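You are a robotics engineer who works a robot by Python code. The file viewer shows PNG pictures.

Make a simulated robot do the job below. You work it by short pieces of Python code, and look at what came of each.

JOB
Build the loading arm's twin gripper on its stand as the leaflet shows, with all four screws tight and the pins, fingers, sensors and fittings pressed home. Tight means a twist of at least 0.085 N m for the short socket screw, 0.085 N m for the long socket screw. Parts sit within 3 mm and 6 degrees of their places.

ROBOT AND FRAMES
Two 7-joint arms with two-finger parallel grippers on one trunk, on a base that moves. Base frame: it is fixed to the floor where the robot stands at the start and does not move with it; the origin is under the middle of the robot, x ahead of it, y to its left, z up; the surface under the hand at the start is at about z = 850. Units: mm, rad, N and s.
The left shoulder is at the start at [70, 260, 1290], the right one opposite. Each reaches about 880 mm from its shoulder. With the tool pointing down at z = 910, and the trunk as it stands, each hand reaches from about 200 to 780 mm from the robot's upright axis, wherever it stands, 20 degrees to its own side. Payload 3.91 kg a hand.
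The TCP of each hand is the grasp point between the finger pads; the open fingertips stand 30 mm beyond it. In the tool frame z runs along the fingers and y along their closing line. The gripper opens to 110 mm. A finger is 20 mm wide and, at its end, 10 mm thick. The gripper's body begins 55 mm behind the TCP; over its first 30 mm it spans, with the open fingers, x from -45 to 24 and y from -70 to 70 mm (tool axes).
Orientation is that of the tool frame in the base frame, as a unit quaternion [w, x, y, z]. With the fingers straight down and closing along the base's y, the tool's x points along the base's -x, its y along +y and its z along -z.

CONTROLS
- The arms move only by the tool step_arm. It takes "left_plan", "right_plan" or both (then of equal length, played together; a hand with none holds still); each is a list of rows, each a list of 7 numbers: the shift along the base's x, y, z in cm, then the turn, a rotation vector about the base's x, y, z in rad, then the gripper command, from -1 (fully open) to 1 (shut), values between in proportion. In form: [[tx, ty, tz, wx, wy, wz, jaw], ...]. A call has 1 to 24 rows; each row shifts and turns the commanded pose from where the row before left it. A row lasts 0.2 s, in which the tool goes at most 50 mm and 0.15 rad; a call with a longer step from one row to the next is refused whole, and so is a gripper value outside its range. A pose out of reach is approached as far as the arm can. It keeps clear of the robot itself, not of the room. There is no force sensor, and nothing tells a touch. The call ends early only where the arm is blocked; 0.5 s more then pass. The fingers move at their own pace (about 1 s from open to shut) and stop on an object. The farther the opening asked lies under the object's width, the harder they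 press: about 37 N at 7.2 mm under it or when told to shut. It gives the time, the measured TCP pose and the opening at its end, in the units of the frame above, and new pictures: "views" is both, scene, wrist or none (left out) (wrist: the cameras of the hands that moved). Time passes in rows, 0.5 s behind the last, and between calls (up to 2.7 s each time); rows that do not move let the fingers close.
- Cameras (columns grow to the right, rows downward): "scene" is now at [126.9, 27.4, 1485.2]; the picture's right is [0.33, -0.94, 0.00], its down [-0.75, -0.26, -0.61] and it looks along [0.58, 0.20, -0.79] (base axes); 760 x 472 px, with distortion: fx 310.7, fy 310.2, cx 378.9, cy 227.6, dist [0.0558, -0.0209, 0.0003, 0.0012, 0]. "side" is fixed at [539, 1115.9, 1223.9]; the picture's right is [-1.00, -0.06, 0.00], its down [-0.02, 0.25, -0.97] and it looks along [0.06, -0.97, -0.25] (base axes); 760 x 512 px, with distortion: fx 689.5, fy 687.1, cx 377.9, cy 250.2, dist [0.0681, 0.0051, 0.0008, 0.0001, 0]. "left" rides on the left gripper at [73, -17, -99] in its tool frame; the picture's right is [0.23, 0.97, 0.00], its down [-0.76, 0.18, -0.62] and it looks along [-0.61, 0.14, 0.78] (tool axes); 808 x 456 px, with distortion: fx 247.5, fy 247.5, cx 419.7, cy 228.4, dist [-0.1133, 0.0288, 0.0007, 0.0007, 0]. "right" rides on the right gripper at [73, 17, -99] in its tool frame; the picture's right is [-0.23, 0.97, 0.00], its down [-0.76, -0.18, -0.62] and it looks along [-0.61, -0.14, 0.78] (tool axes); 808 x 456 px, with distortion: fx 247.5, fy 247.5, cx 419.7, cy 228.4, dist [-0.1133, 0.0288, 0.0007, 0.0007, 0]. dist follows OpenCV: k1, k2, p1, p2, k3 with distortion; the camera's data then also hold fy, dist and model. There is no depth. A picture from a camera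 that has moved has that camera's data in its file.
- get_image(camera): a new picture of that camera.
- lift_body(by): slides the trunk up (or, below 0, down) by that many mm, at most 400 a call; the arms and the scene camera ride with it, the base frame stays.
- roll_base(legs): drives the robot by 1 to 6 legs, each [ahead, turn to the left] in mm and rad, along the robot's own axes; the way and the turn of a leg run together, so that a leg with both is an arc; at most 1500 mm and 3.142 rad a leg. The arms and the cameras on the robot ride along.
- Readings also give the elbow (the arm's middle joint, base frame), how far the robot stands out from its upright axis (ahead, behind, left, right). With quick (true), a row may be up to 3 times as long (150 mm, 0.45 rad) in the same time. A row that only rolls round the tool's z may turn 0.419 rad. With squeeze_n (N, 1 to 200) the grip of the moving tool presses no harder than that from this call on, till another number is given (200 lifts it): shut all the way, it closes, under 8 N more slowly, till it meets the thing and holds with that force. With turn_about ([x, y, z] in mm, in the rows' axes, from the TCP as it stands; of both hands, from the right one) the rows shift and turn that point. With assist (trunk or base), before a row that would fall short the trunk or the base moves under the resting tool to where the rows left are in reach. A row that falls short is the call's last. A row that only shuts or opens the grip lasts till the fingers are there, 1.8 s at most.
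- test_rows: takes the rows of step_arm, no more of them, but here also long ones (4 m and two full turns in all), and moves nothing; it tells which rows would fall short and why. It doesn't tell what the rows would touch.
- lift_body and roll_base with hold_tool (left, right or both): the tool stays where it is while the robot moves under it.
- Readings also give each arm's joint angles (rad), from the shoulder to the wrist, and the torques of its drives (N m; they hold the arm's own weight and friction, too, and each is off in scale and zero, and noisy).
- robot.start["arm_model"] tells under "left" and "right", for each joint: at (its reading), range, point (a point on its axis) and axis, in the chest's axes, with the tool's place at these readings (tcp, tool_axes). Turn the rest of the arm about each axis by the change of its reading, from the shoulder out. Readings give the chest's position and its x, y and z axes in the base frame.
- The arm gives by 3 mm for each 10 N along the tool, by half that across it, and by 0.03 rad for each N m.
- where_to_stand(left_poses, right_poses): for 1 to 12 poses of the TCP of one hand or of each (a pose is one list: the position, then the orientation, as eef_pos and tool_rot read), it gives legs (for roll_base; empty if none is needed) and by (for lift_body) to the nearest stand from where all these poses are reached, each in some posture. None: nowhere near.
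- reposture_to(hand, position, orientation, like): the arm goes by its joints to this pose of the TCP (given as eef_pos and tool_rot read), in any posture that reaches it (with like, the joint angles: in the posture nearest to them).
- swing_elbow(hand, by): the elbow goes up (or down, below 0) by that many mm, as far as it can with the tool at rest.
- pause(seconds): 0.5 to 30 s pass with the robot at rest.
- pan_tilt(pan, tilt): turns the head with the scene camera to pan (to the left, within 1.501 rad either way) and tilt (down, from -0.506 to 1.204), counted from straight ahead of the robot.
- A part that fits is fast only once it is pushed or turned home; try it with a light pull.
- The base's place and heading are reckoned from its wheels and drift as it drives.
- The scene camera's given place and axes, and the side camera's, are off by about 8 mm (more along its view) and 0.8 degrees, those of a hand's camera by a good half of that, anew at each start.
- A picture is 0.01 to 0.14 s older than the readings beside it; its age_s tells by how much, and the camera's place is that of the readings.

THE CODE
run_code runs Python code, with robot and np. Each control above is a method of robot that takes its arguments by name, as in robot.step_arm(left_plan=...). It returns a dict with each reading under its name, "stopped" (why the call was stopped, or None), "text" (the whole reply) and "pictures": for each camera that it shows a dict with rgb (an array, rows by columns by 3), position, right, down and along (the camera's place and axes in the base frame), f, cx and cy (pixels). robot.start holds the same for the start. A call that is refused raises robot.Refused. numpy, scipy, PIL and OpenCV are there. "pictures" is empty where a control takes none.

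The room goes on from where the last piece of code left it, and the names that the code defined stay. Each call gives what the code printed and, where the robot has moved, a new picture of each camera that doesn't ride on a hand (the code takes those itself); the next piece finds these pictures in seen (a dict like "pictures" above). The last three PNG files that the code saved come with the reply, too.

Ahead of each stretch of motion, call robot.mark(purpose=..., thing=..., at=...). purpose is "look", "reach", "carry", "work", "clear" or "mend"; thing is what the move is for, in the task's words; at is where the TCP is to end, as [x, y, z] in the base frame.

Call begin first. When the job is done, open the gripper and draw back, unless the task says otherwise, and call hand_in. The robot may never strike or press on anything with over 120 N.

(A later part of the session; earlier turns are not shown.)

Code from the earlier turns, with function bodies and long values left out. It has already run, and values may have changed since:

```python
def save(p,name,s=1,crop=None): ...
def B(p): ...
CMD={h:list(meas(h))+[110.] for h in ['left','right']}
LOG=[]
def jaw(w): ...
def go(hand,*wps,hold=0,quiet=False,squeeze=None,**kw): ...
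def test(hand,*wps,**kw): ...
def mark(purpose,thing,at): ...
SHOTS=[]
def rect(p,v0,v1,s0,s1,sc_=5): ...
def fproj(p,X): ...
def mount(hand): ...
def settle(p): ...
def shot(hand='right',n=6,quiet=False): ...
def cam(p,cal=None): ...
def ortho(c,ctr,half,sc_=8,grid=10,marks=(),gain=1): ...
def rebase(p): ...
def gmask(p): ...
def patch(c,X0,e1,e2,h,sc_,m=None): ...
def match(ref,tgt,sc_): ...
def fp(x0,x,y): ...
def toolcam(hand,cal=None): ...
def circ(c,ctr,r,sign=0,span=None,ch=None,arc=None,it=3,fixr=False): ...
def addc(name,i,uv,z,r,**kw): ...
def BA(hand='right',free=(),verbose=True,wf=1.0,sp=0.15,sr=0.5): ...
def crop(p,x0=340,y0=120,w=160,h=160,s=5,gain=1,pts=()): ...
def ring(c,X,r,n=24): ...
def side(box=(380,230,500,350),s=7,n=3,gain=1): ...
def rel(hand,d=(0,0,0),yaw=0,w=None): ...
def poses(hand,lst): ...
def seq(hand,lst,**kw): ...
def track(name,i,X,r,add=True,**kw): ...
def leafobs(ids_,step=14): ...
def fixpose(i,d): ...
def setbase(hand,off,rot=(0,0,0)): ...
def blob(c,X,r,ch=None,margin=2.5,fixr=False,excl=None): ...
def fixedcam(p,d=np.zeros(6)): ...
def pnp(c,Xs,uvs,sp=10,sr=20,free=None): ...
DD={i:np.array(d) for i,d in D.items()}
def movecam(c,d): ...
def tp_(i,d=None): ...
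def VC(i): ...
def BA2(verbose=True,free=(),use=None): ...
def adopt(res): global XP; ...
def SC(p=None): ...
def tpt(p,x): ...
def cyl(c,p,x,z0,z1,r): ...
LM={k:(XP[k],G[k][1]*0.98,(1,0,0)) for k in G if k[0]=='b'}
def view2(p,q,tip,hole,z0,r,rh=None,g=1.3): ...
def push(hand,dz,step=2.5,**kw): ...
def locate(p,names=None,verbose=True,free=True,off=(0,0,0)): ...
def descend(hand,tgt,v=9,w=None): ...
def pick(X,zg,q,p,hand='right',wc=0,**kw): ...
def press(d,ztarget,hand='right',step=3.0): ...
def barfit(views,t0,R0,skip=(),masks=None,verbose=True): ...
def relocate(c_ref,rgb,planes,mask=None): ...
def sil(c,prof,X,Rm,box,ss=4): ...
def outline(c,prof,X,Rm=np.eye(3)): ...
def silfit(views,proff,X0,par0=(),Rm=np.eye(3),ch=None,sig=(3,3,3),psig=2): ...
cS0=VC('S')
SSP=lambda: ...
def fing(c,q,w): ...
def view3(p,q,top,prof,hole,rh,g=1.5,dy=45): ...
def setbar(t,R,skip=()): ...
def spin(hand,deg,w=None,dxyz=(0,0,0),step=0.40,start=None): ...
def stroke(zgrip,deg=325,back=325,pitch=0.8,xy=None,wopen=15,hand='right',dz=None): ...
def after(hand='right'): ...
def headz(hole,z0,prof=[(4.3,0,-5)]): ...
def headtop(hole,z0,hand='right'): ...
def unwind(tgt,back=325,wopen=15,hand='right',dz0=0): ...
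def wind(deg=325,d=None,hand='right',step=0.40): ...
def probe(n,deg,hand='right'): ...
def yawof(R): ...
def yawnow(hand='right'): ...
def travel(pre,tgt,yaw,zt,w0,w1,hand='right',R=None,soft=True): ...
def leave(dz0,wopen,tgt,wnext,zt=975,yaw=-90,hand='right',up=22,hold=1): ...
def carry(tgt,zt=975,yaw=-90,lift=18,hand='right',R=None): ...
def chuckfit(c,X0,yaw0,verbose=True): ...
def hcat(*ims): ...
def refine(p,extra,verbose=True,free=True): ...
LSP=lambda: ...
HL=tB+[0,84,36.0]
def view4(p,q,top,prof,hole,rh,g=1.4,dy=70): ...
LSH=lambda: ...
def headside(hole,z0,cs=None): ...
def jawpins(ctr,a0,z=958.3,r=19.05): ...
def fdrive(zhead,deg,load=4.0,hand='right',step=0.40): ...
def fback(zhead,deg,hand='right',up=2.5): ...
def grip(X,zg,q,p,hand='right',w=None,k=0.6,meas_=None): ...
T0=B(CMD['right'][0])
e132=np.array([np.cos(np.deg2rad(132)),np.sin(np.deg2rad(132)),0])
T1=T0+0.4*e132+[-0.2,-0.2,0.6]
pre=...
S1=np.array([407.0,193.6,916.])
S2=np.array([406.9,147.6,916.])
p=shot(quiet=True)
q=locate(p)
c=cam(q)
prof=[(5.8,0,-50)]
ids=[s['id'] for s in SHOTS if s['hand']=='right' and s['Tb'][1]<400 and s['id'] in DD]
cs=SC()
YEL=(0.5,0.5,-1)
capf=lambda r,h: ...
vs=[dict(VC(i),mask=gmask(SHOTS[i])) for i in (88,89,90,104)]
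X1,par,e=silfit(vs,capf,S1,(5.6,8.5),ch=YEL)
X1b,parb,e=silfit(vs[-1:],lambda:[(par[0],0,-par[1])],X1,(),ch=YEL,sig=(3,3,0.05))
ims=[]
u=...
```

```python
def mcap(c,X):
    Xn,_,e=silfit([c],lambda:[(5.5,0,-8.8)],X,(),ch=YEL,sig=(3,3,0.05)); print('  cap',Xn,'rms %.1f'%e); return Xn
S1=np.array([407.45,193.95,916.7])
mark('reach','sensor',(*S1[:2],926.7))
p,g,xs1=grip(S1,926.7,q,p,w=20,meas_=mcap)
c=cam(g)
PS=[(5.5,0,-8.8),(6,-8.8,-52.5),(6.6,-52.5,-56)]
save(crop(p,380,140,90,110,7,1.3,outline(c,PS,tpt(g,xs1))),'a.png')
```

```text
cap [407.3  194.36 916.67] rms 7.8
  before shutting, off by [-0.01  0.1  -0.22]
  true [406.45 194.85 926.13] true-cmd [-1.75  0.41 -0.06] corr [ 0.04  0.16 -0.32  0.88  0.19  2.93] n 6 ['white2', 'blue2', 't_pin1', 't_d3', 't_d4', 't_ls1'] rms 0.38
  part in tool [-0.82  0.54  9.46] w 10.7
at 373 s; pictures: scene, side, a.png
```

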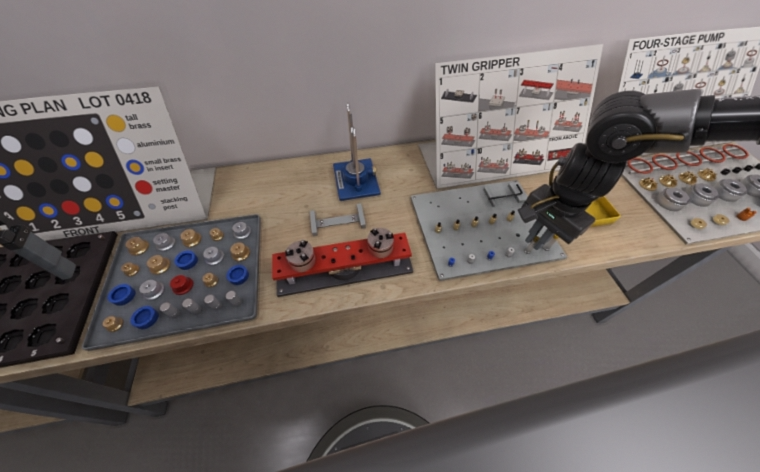

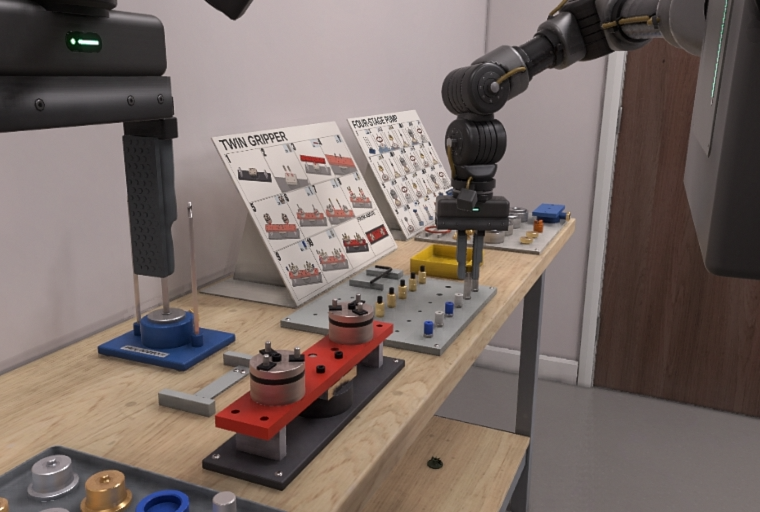

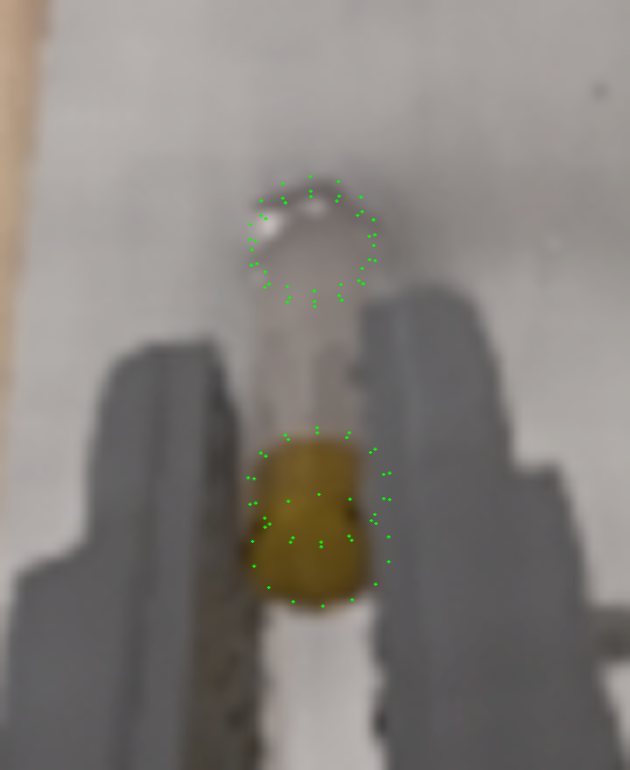

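```python
SL=np.array([453.3,652.9,907.8]); SR=np.array([453.3,572.9,907.8])
mark('carry','sensor',(*SL[:2],975))
carry((SL[0]+1.0,SL[1]+0.4,1010),zt=1052,yaw=-66,lift=24)
LM['t_s1']=(np.array([407.35,193.8,860.7]),4.9,None)
p=shot(quiet=True); q=locate(p); c=cam(q)
PS=[(5.5,0,-8.8),(5.5,-8.8,-52.5),(6.6,-52.5,-56),(4.5,-56,-66)]
xs1[1]=0
save(view4(p,q,xs1,PS,SL,4.9,dy=110),'a.png'); save(p,'b.png')
```

```text
right B=[ 453.5   653.91 1010.1 ] err=[-0.8   0.61  0.1 ] rot=[ 2.91 -3.4  -4.11] w=10.7 q=[ 1.76 -0.07 -1.93  1.58 -1.2   0.18 -1.86]
  true [ 453.64  653.36 1010.27] true-cmd [-0.66  0.06  0.27] corr [ 0.71 -0.56  0.15 -0.02  0.03 -0.37] n 2 ['m_lf', 'm_ln'] rms 0.08
at 378 s; pictures: scene, side, a.png, b.png
```

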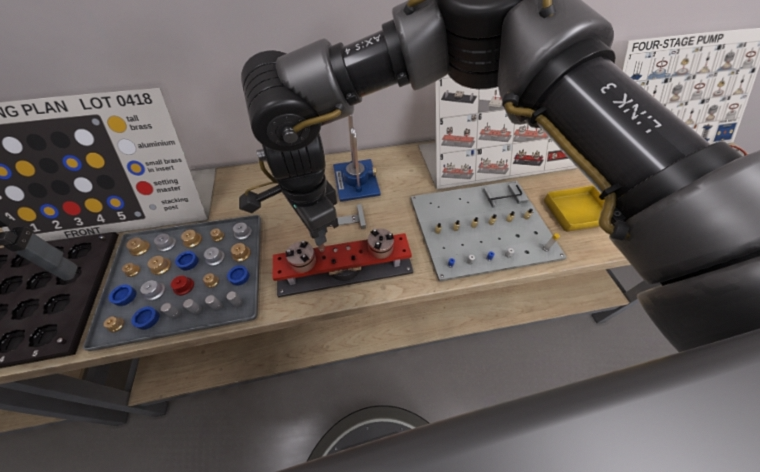

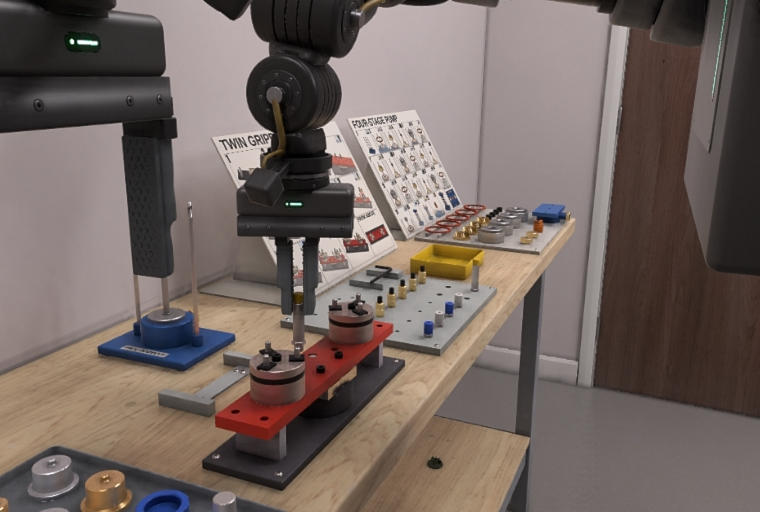

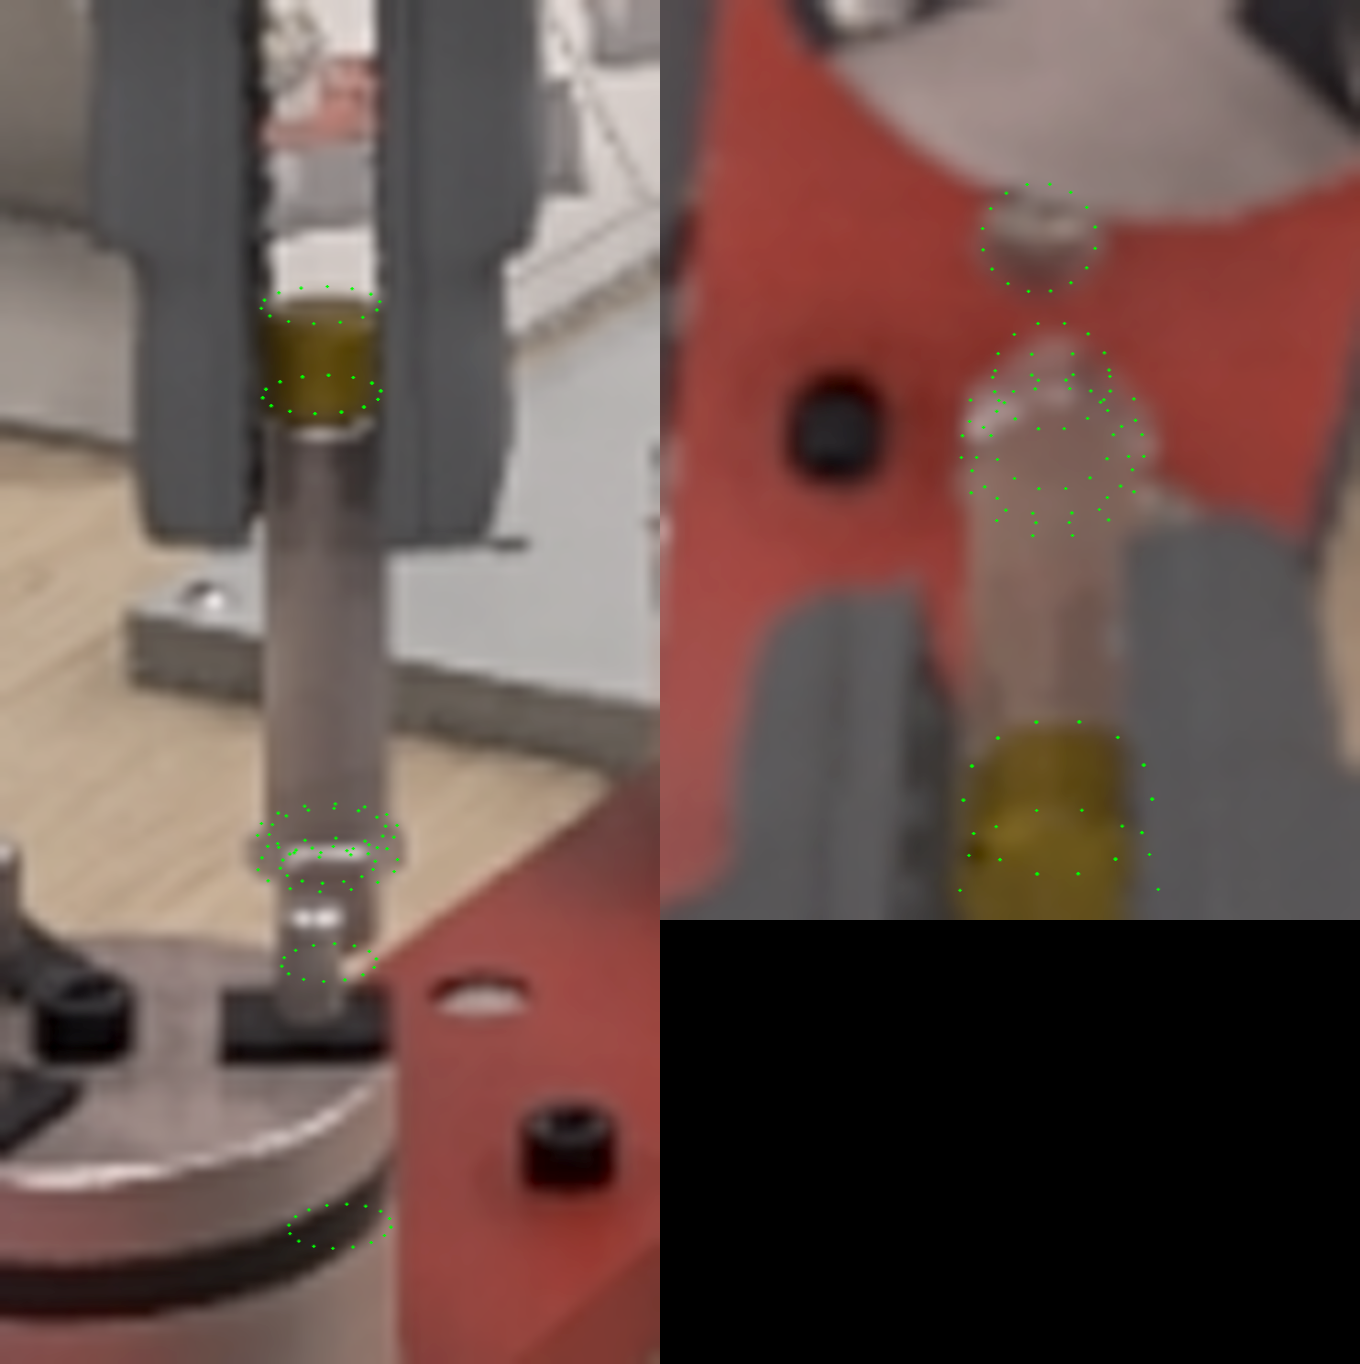

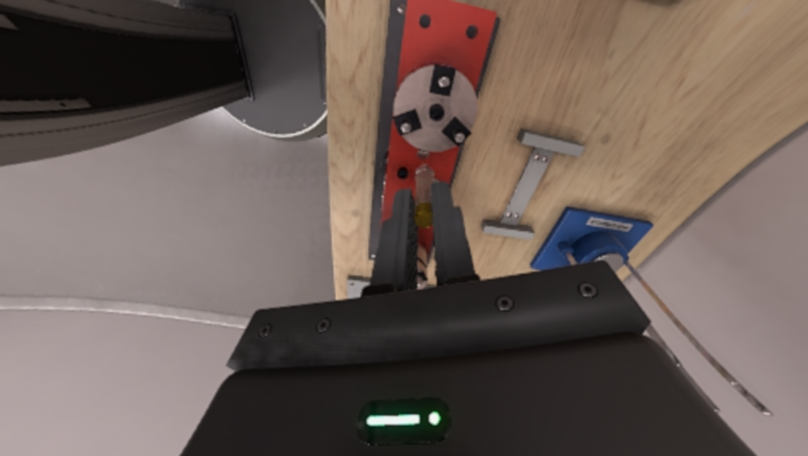

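```python
xs1=np.array([-1.1,0,10.1]); LS=64.0
b=tpt(q,xs1+[0,0,LS]); d=SL-b; print(b,d)
T0=B(CMD['right'][0]); tgt=T0+[d[0],d[1],d[2]+3]
seq('right',descend('right',tgt))
p=shot(quiet=True); q=locate(p); c=cam(q); b=tpt(q,xs1+[0,0,LS]); print('spigot',b,b-SL)
PS=[(5.5,0,-8.8),(5.5,-8.8,-52),(6.8,-52,-55.5),(4.7,-55.5,-LS)]
save(view4(p,q,xs1,PS,SL,4.9,dy=90),'a.png')
```

```text
[454.26 652.46 936.17] [ -0.96   0.44 -28.37]
right B=[454.11 654.56 984.5 ] err=[ 0.77  0.83 -0.13] rot=[ 1.84 -0.78 -4.11] w=10.7 q=[ 1.72 -0.08 -1.96  1.55 -1.17  0.15 -1.87]
  true [453.17 654.8  985.06] true-cmd [-0.17  1.07  0.43] corr [ 0.55  1.12  0.31  0.48 -0.03 -0.74] n 2 ['m_lf', 'm_ln'] rms 0.12
spigot [453.75 654.01 910.96] [0.45 1.11 3.16]
at 379 s; pictures: scene, side, a.png
```

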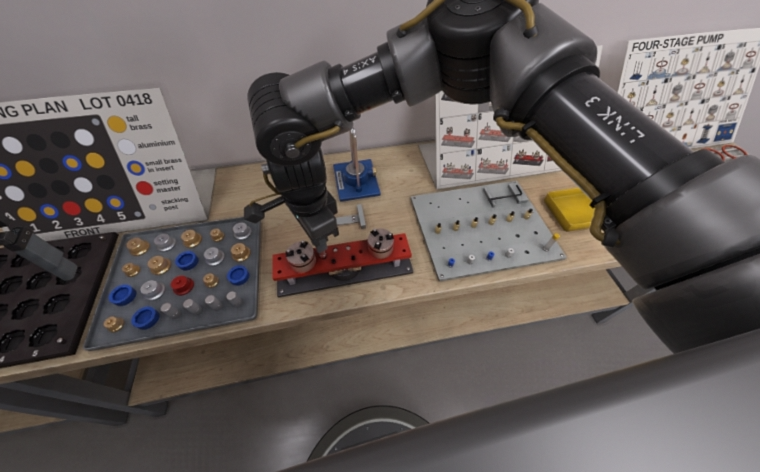

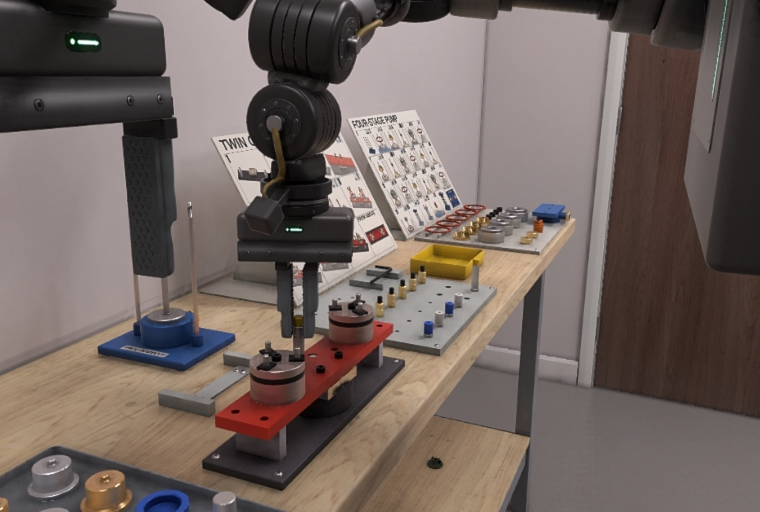

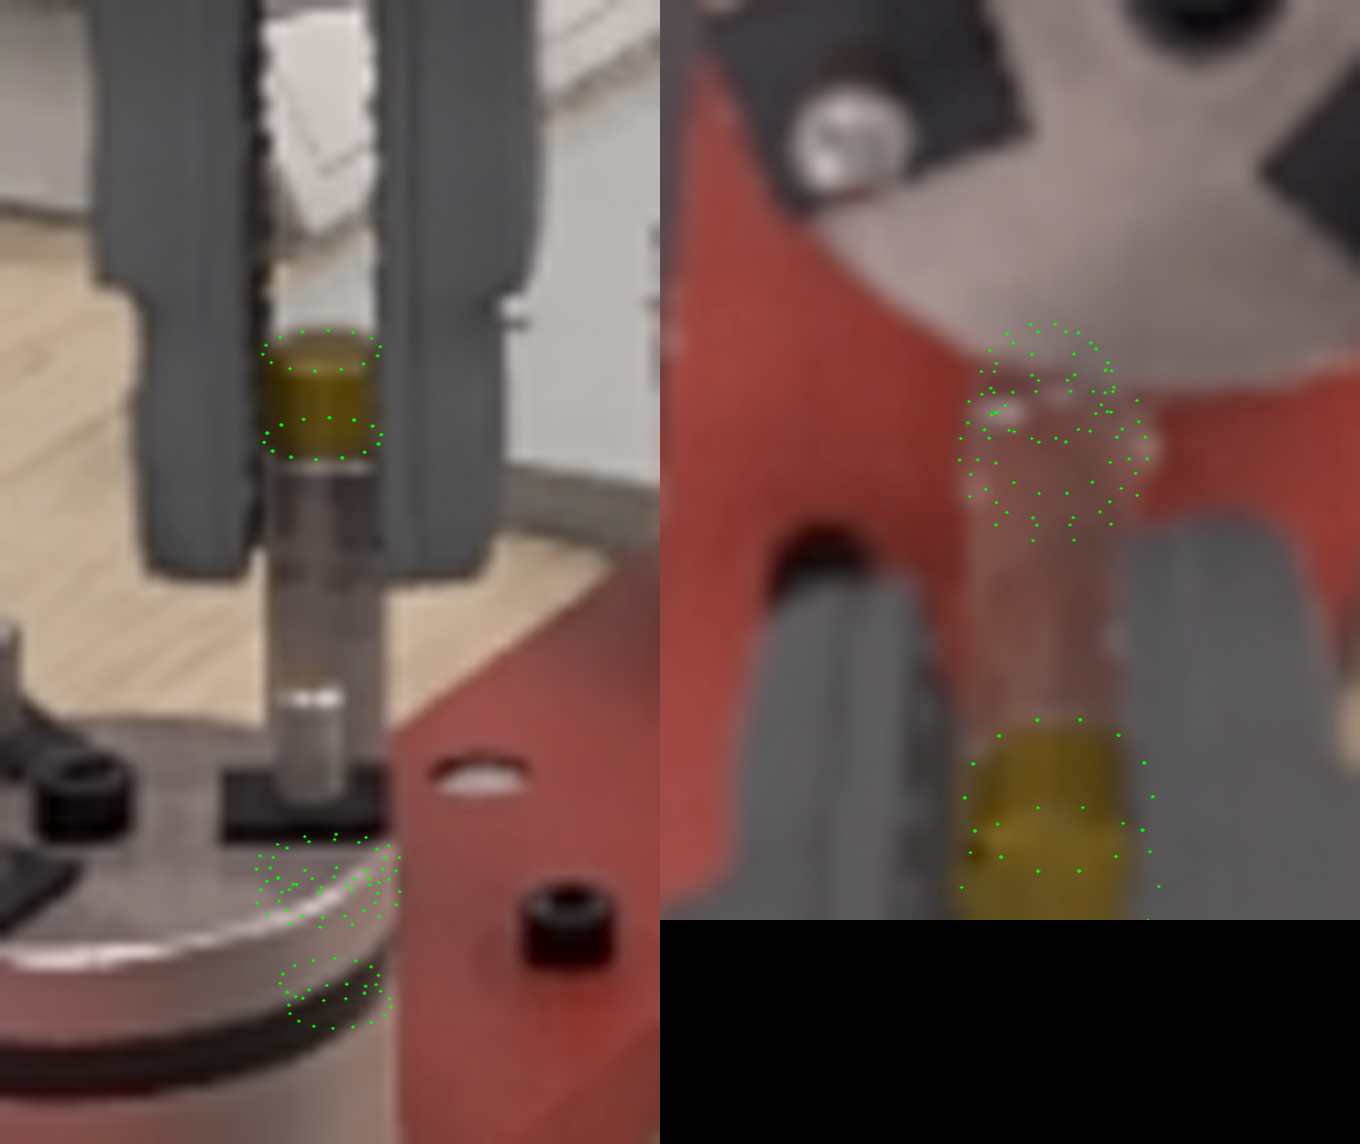

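```python
for i in (p['id']-1,p['id']):
    c_=VC(i); print(i)
    print('  rim',circ(c_,(453.2,696.9,943.8),27,sign=0,ch=(1,-1,0),arc=(200,340),fixr=True,span=2))
    print('  rim all',circ(c_,(453.2,696.9,943.8),27,sign=0,ch=(1,-1,0),span=2))
    print('  head',blob(c_,(453.2,696.9,949.2),4.4))
    for x in jawpins(HL,90,955.8,19.2): print('  pin',x,blob(c_,x,3.1))
    for k in ('m_ln','m_lf'): print('  ',k,blob(c_,LM[k][0],4,ch=(1,-1,0)))
c_=VC(p['id']-1); print(circ(c_,SL,4.9,sign=1,ch=(1,-1,0),arc=(150,390),fixr=False))
save(hcat(*[ortho(VC(i),(453.2,690,943.8),45,7,marks=[(453.2,696.9,27)]) for i in (p['id']-1,p['id'])]),'a.png')
```

```text
107
  rim (array([452.91, 696.21, 943.8 ]), np.float64(27.000114395873975), np.float64(0.26583033883207635))
  rim all (array([452.83, 696.45, 943.8 ]), np.float64(27.225966163032265), np.float64(0.3132089074574069))
  head (array([453.4 , 697.36, 949.2 ]), np.float64(4.988252283331117), np.float64(0.07465234877631728))
  pin [453.3 716.1 955.8] (array([453.  , 715.91, 955.8 ]), np.float64(2.9407961297806837), np.float64(0.14924793894468277))
  pin [436.67 687.3  955.8 ] (array([435.85, 686.3 , 955.8 ]), np.float64(2.9211662839511208), np.float64(0.15138134285031854))
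  pin [469.93 687.3  955.8 ] (array([470.33, 686.51, 955.8 ]), np.float64(3.0598140060224144), np.float64(0.08305566822789484))
   m_ln (array([437.31, 744.85, 907.8 ]), np.float64(3.7709141413844094), np.float64(0.022179203480063938))
   m_lf (array([469.24, 744.96, 907.8 ]), np.float64(3.771042233015468), np.float64(0.0365057454714687))
108
  rim (array([452.58, 696.42, 943.8 ]), np.float64(27.000102403615067), np.float64(0.33688148196942086))
  rim all (array([452.67, 696.39, 943.8 ]), np.float64(27.08704668167742), np.float64(0.3876145204717041))
  head (array([453.81, 696.41, 949.2 ]), np.float64(5.4275025655500455), np.float64(0.05759348632944138))
  pin [453.3 716.1 955.8] (array([453.13, 715.82, 955.8 ]), np.float64(2.973576448099715), np.float64(0.13285094492673125))
  pin [436.67 687.3  955.8 ] (array([436.01, 686.77, 955.8 ]), np.float64(2.8098562494624066), np.float64(0.19896974856162694))
  pin [469.93 687.3  955.8 ] (array([470.54, 686.42, 955.8 ]), np.float64(3.361701411507391), np.float64(0.15541719354564712))
   m_ln (array([437.3 , 744.81, 907.8 ]), np.float64(3.8639204572431773), np.float64(0.029432023324148782))
   m_lf (array([469.24, 744.97, 907.8 ]), np.float64(3.870273713011174), np.float64(0.033892957855205984))
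(array([453.39, 653.09, 907.8 ]), np.float64(5.125029171171918), np.float64(0.19850096747612314))
at 379 s; pictures: a.png
```

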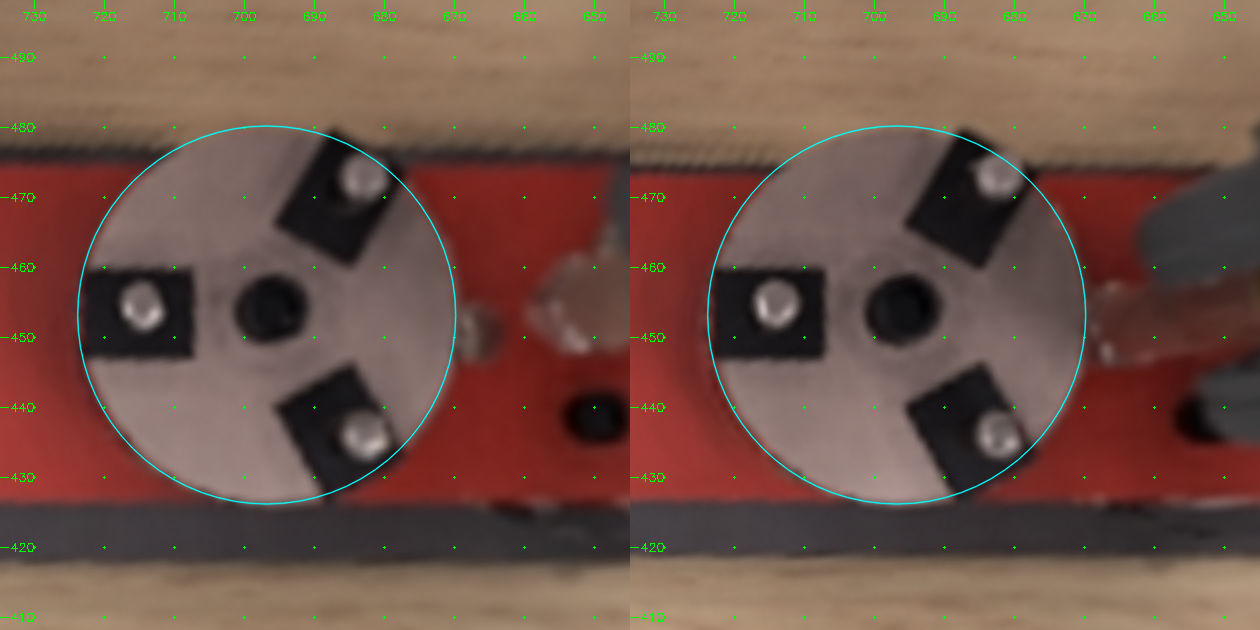

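```python
mark('work','sensor',(*SL[:2],973))
T0=B(CMD['right'][0]); xy=T0[:2]+[-0.35,-0.9]
seq('right',[((*xy,z),None,None) for z in (983.8,982,979.5,977,974.5,972.5)])
p,q=after(); b=tpt(q,xs1+[0,0,55.5]); print('collar',b-SL)
save(view4(p,q,xs1,PS,SL,4.9,dy=90),'a.png')
```

```text
right B=[453.12 655.8  973.5 ] err=[0.13 2.96 1.  ] rot=[ 1.84 -0.78 -2.65] w=10.7 q=[ 1.7  -0.08 -1.97  1.54 -1.16  0.14 -1.88]
true [452.8  654.16 974.05] cmd [452.99 652.84 972.5 ] rotlag [ 5.33 -0.59 -2.21] tq [23.01, 2.84, 7.13, -1.14, -0.86, -0.02, -0.27] w 10.7 q7 -1.88
collar [-0.01  0.61  0.64]
at 381 s; pictures: scene, side, a.png
```

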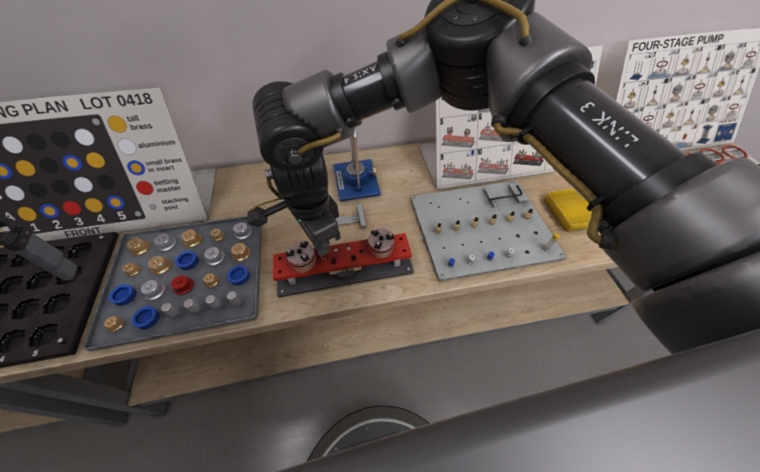

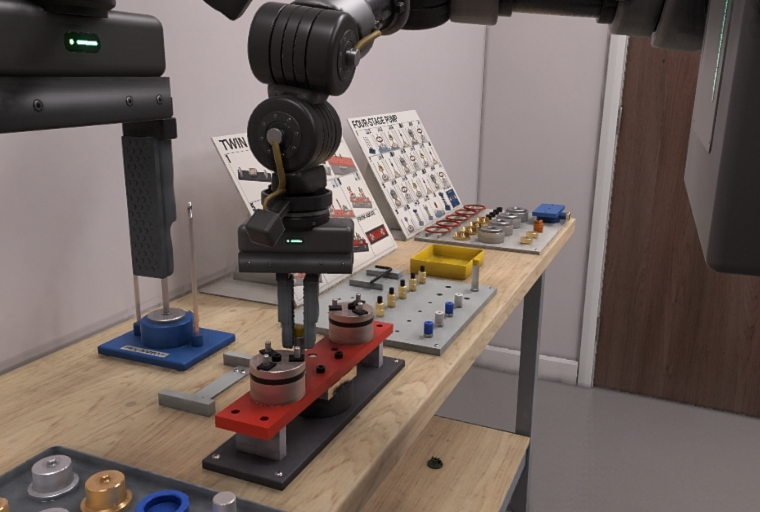

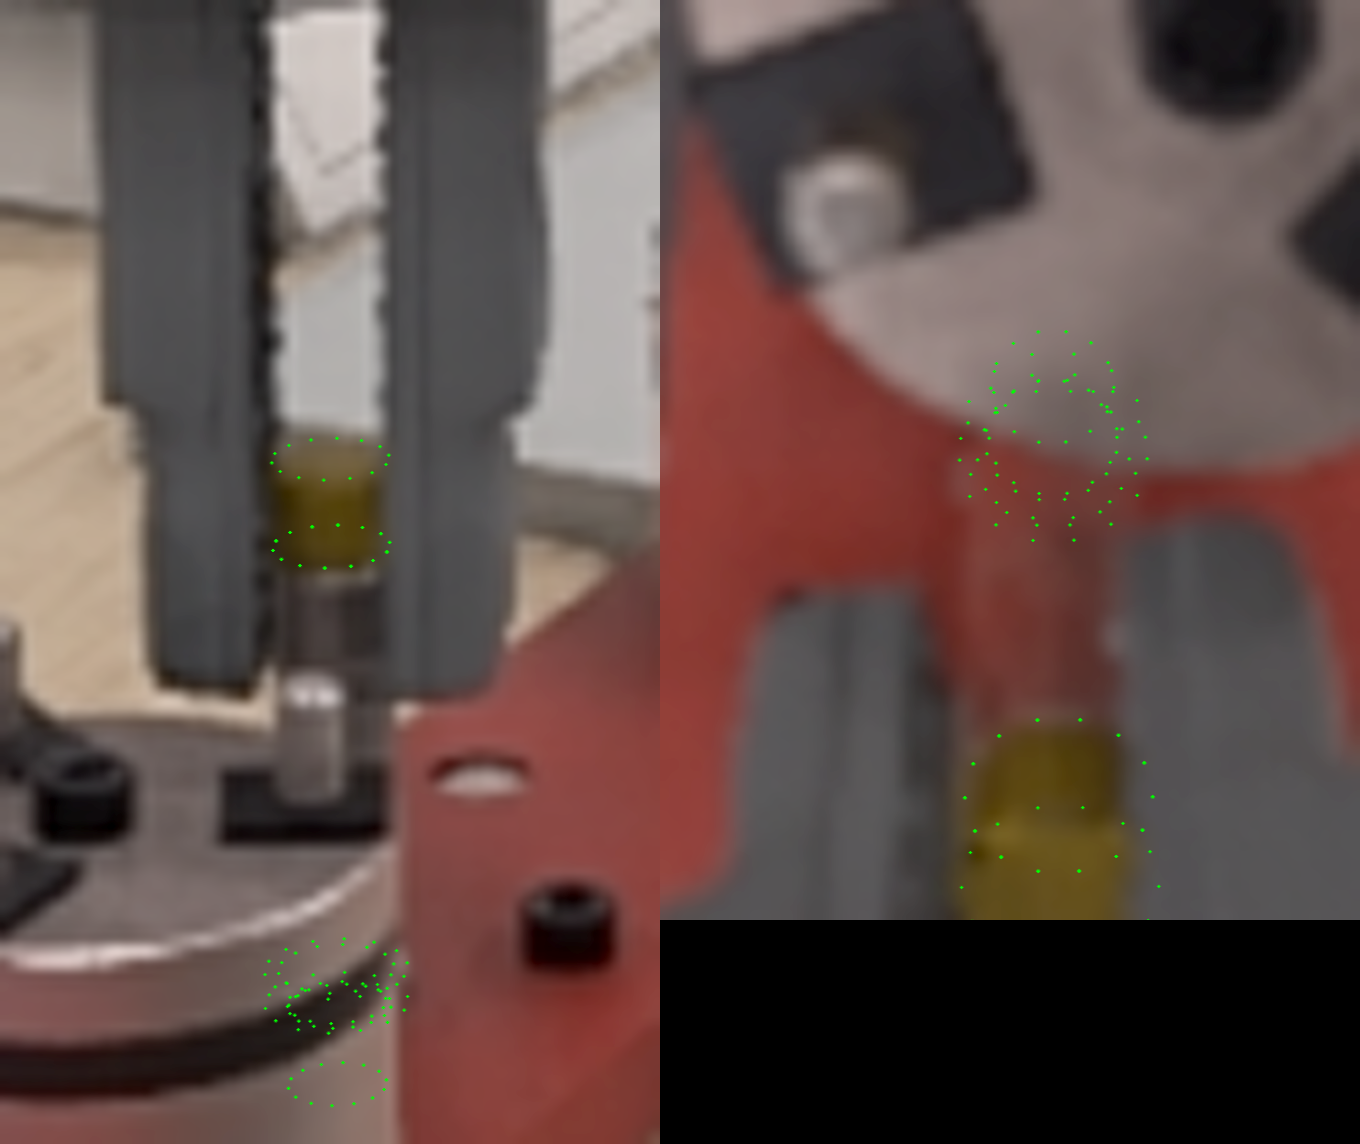

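```python
def captop(p,g,x0):
    c=cam(g); X=tpt(g,x0); Xn,_,e=silfit([c],lambda:[(5.5,0,-8.8)],X,(),ch=YEL,sig=(0.02,0.02,3)); return (Xn-g['Tb'])@g['Rb']
print('cap in tool',captop(p,q,xs1))
press((0,0.3),966.3)
p,q=after(); print('collar',tpt(q,xs1+[0,0,55.5])-SL,'cap in tool',captop(p,q,xs1)); qa=q; ia=view4(p,q,xs1,PS,SL,4.9,dy=90)
save(ia,'a.png')
```

```text
cap in tool [-0.87 -0.49  7.81]
right B=[453.   655.86 973.5 ] err=[0.01 2.72 7.2 ] rot=[ 4.75 -4.18 -6.93] w=10.7 q=[ 1.7  -0.08 -1.97  1.54 -1.16  0.13 -1.88]
true [452.55 654.28 973.57] cmd [452.99 653.14 966.3 ] rotlag [ 5.13 -3.93 -6.4 ] tq [14.95, 0.88, 5.29, 1.07, -0.3, 0.06, -0.18] w 10.7 q7 -1.878
collar [-0.05  0.7   0.17] cap in tool [-0.9  -0.45  7.93]
at 381 s; pictures: scene, side, a.png
```

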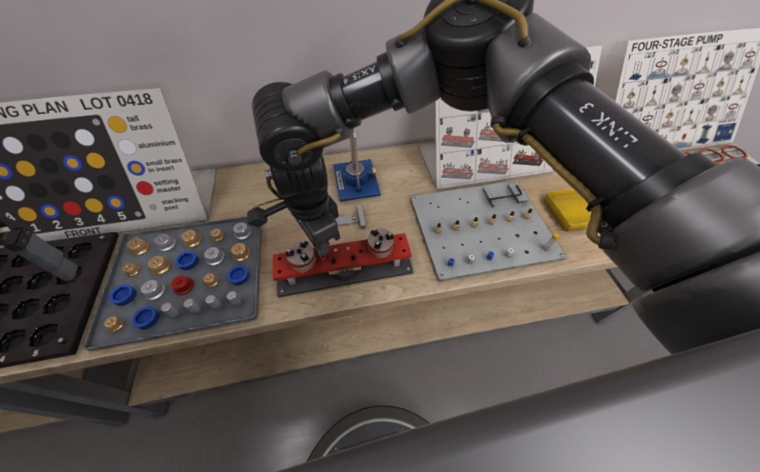

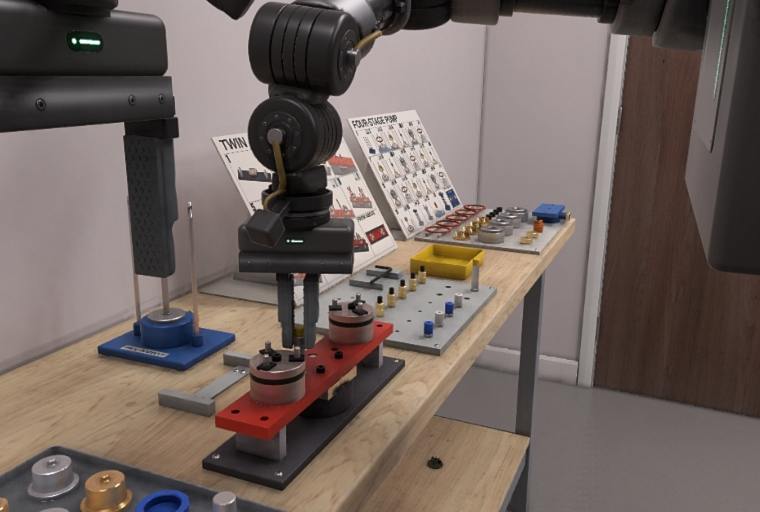

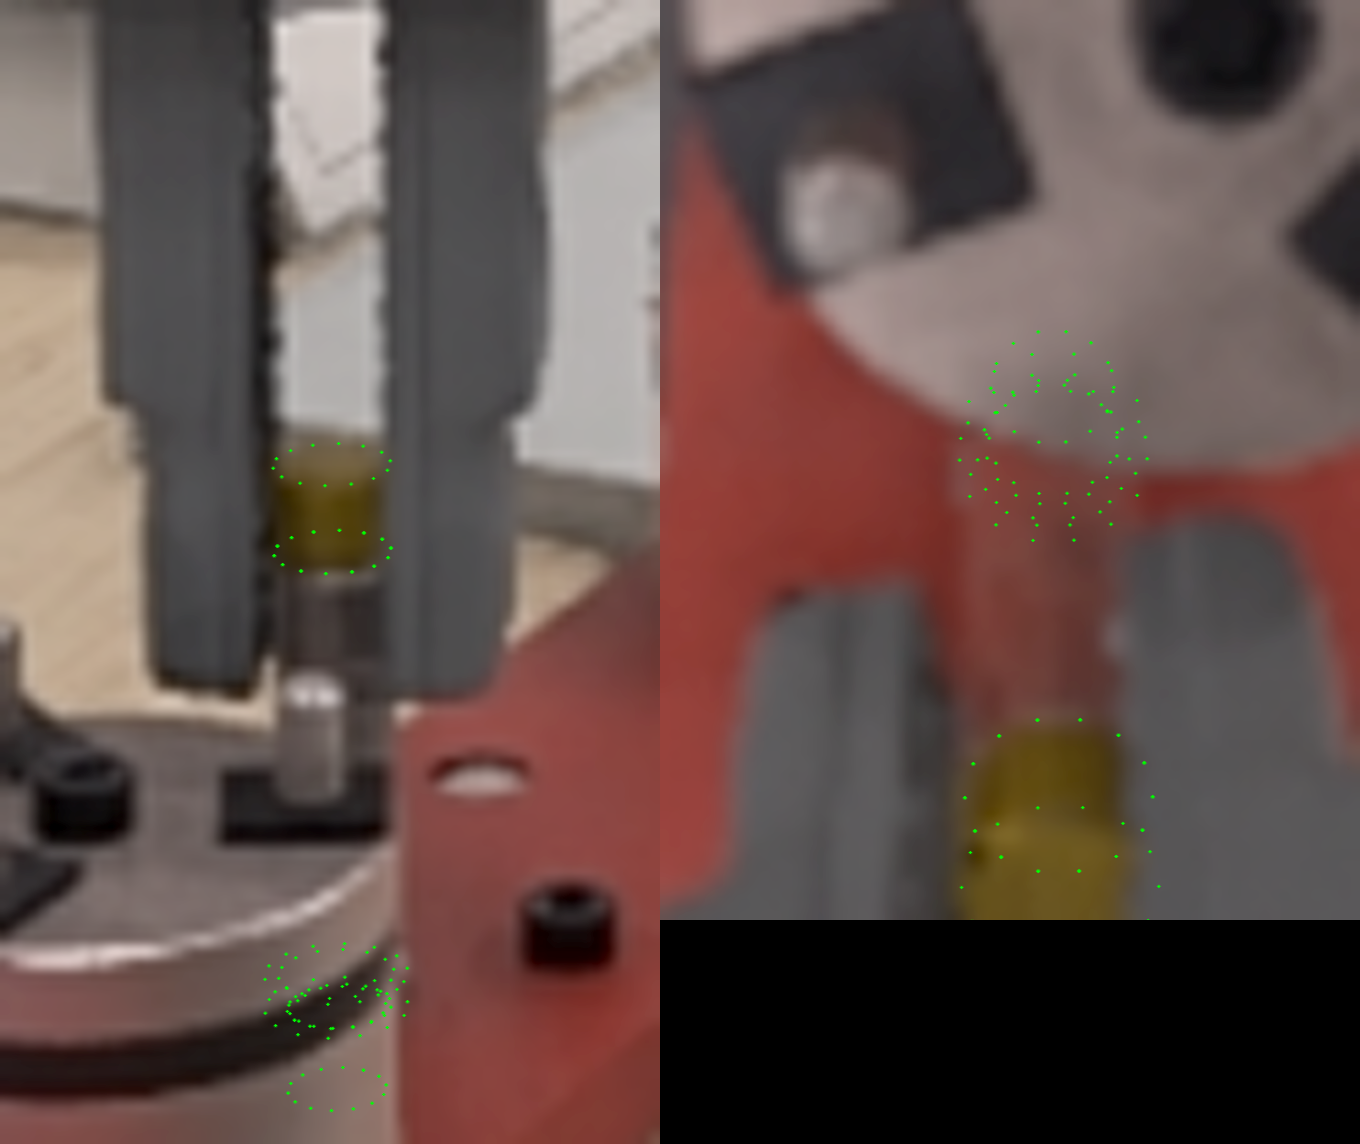

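```python
press((0,0.3),976.7,step=4)
p,q=after(); print('collar',tpt(q,xs1+[0,0,55.5])-SL,'cap in tool',captop(p,q,xs1))
save(view4(p,q,xs1,PS,SL,4.9,dy=90),'a.png')
```

```text
right B=[451.32 653.75 978.  ] err=[-1.67  0.31  1.3 ] rot=[ 5.03 -8.64 -4.11] w=10.7 q=[ 1.7  -0.08 -1.96  1.56 -1.16  0.13 -1.87]
true [452.04 653.95 977.61] cmd [452.99 653.44 976.7 ] rotlag [ 5.47 -6.36 -3.81] tq [21.95, 2.94, 7.92, 0.31, -0.21, 0.41, -0.13] w 10.7 q7 -1.871
collar [-0.39  0.42  4.21] cap in tool [-0.85 -0.55  8.39]
at 383 s; pictures: scene, side, a.png
```

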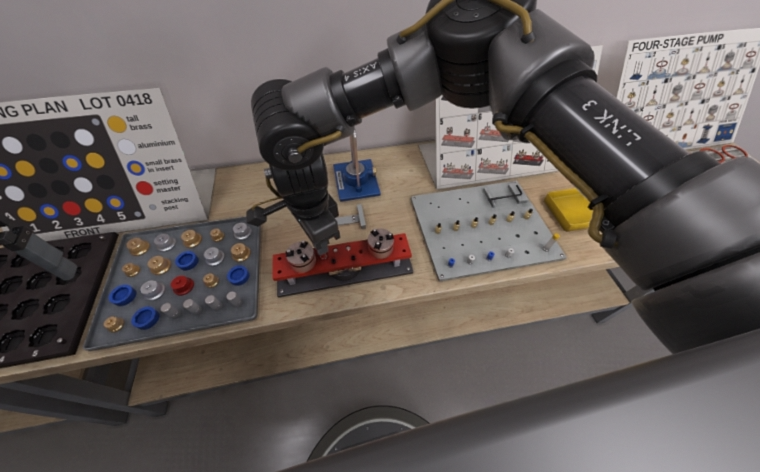

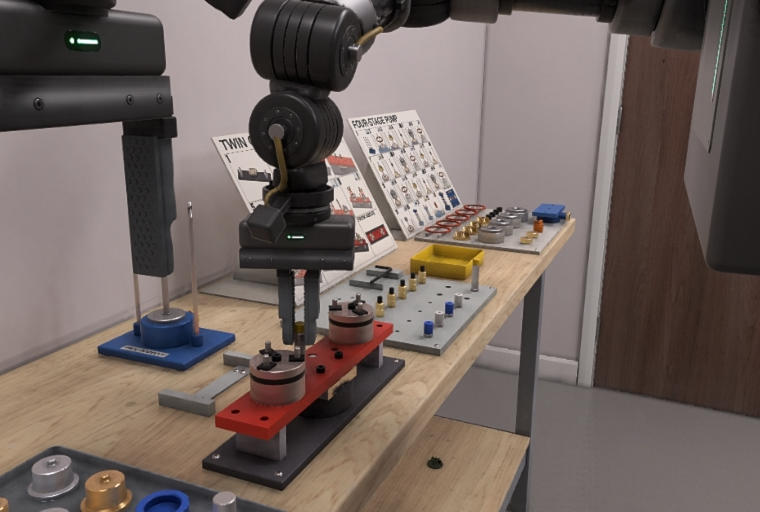

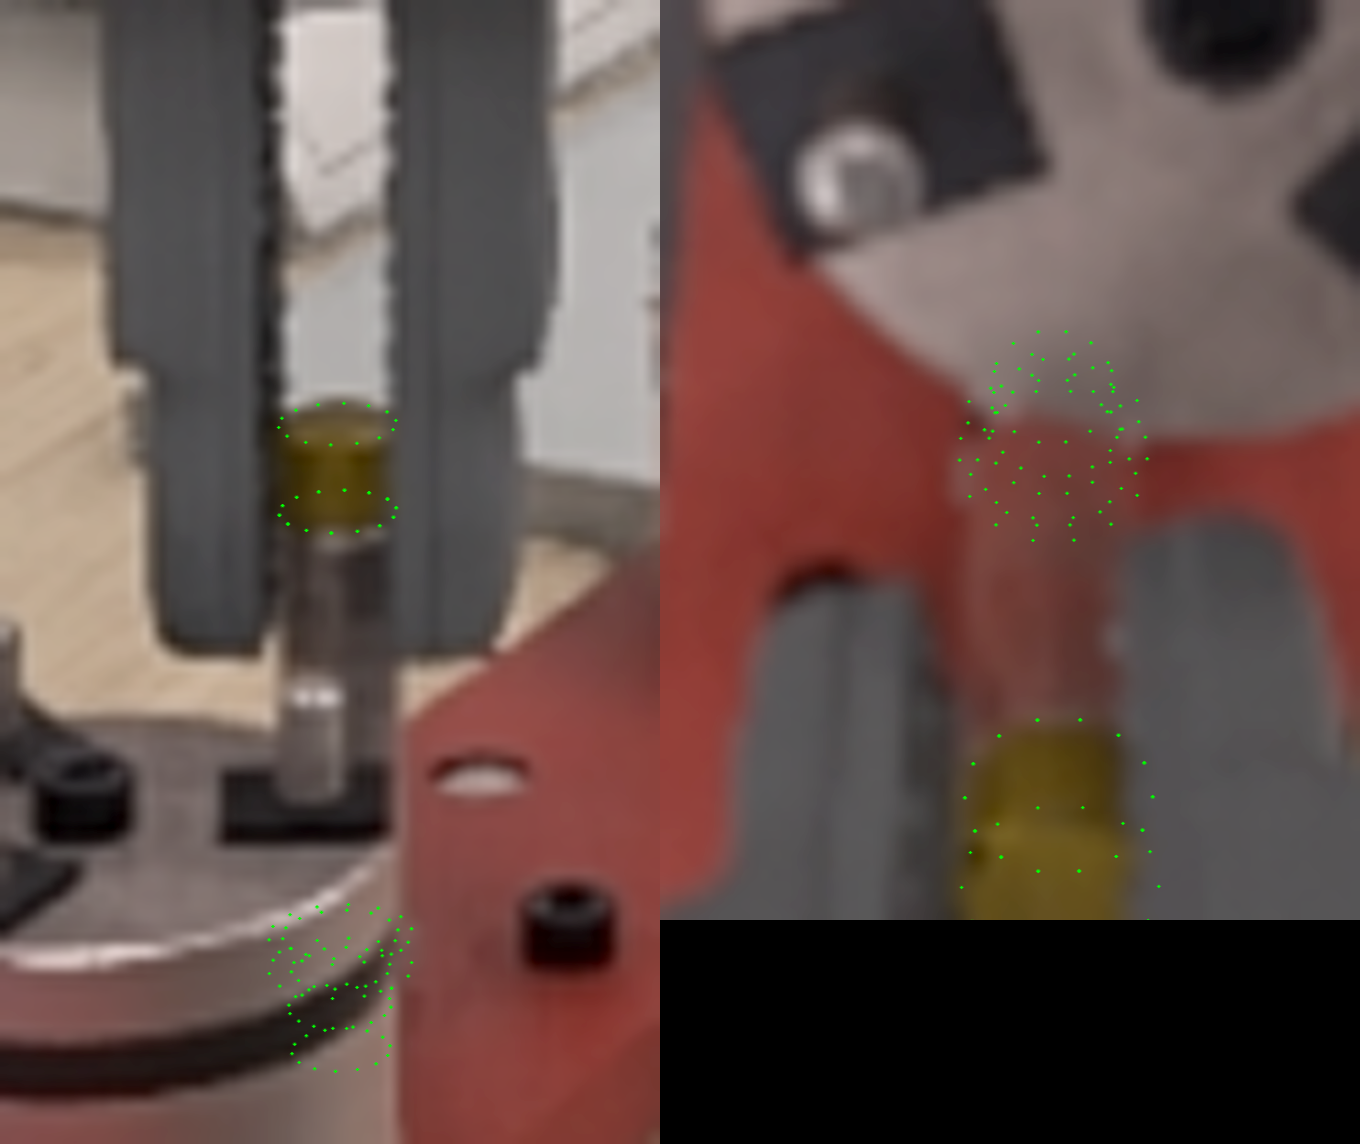

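```python
mark('mend','sensor',(*SL[:2],985))
press((0.2,-0.3),984.5,step=4)
p=shot(quiet=True); q=locate(p); c=cam(q); b=tpt(q,xs1+[0,0,LS]); print('spigot',b,b-SL,'cap in tool',captop(p,q,xs1))
save(view4(p,q,xs1,PS,SL,4.9,dy=90),'a.png')
for l in LOG[-6:]: print(l['right_joint torques'])
```

```text
right B=[451.75 654.33 986.6 ] err=[-1.44  1.2   2.1 ] rot=[ 2.91 -3.4  -4.11] w=10.7 q=[ 1.72 -0.07 -1.95  1.56 -1.18  0.15 -1.87]
  true [452.19 653.43 985.62] true-cmd [-1.    0.29  1.12] corr [-0.28 -0.53 -0.64  0.04  0.24 -0.21] n 2 ['m_lf', 'm_ln'] rms 0.08
spigot [452.85 652.71 911.51] [-0.45 -0.19  3.71] cap in tool [-0.91 -0.42  7.44]
[21.95, 3.62, 7.91, -1.26, -0.02, -0.1, -0.19]
[21.7, 1.98, 8.55, -0.87, 0.02, -0.26, -0.14]
[23.01, 2.84, 7.13, -1.14, -0.86, -0.02, -0.27]
[14.95, 0.88, 5.29, 1.07, -0.3, 0.06, -0.18]
[21.95, 2.94, 7.92, 0.31, -0.21, 0.41, -0.13]
[23.26, 2.2, 8.65, -1.16, -0.16, -0.16, -0.28]
at 383 s; pictures: scene, side, a.png
```

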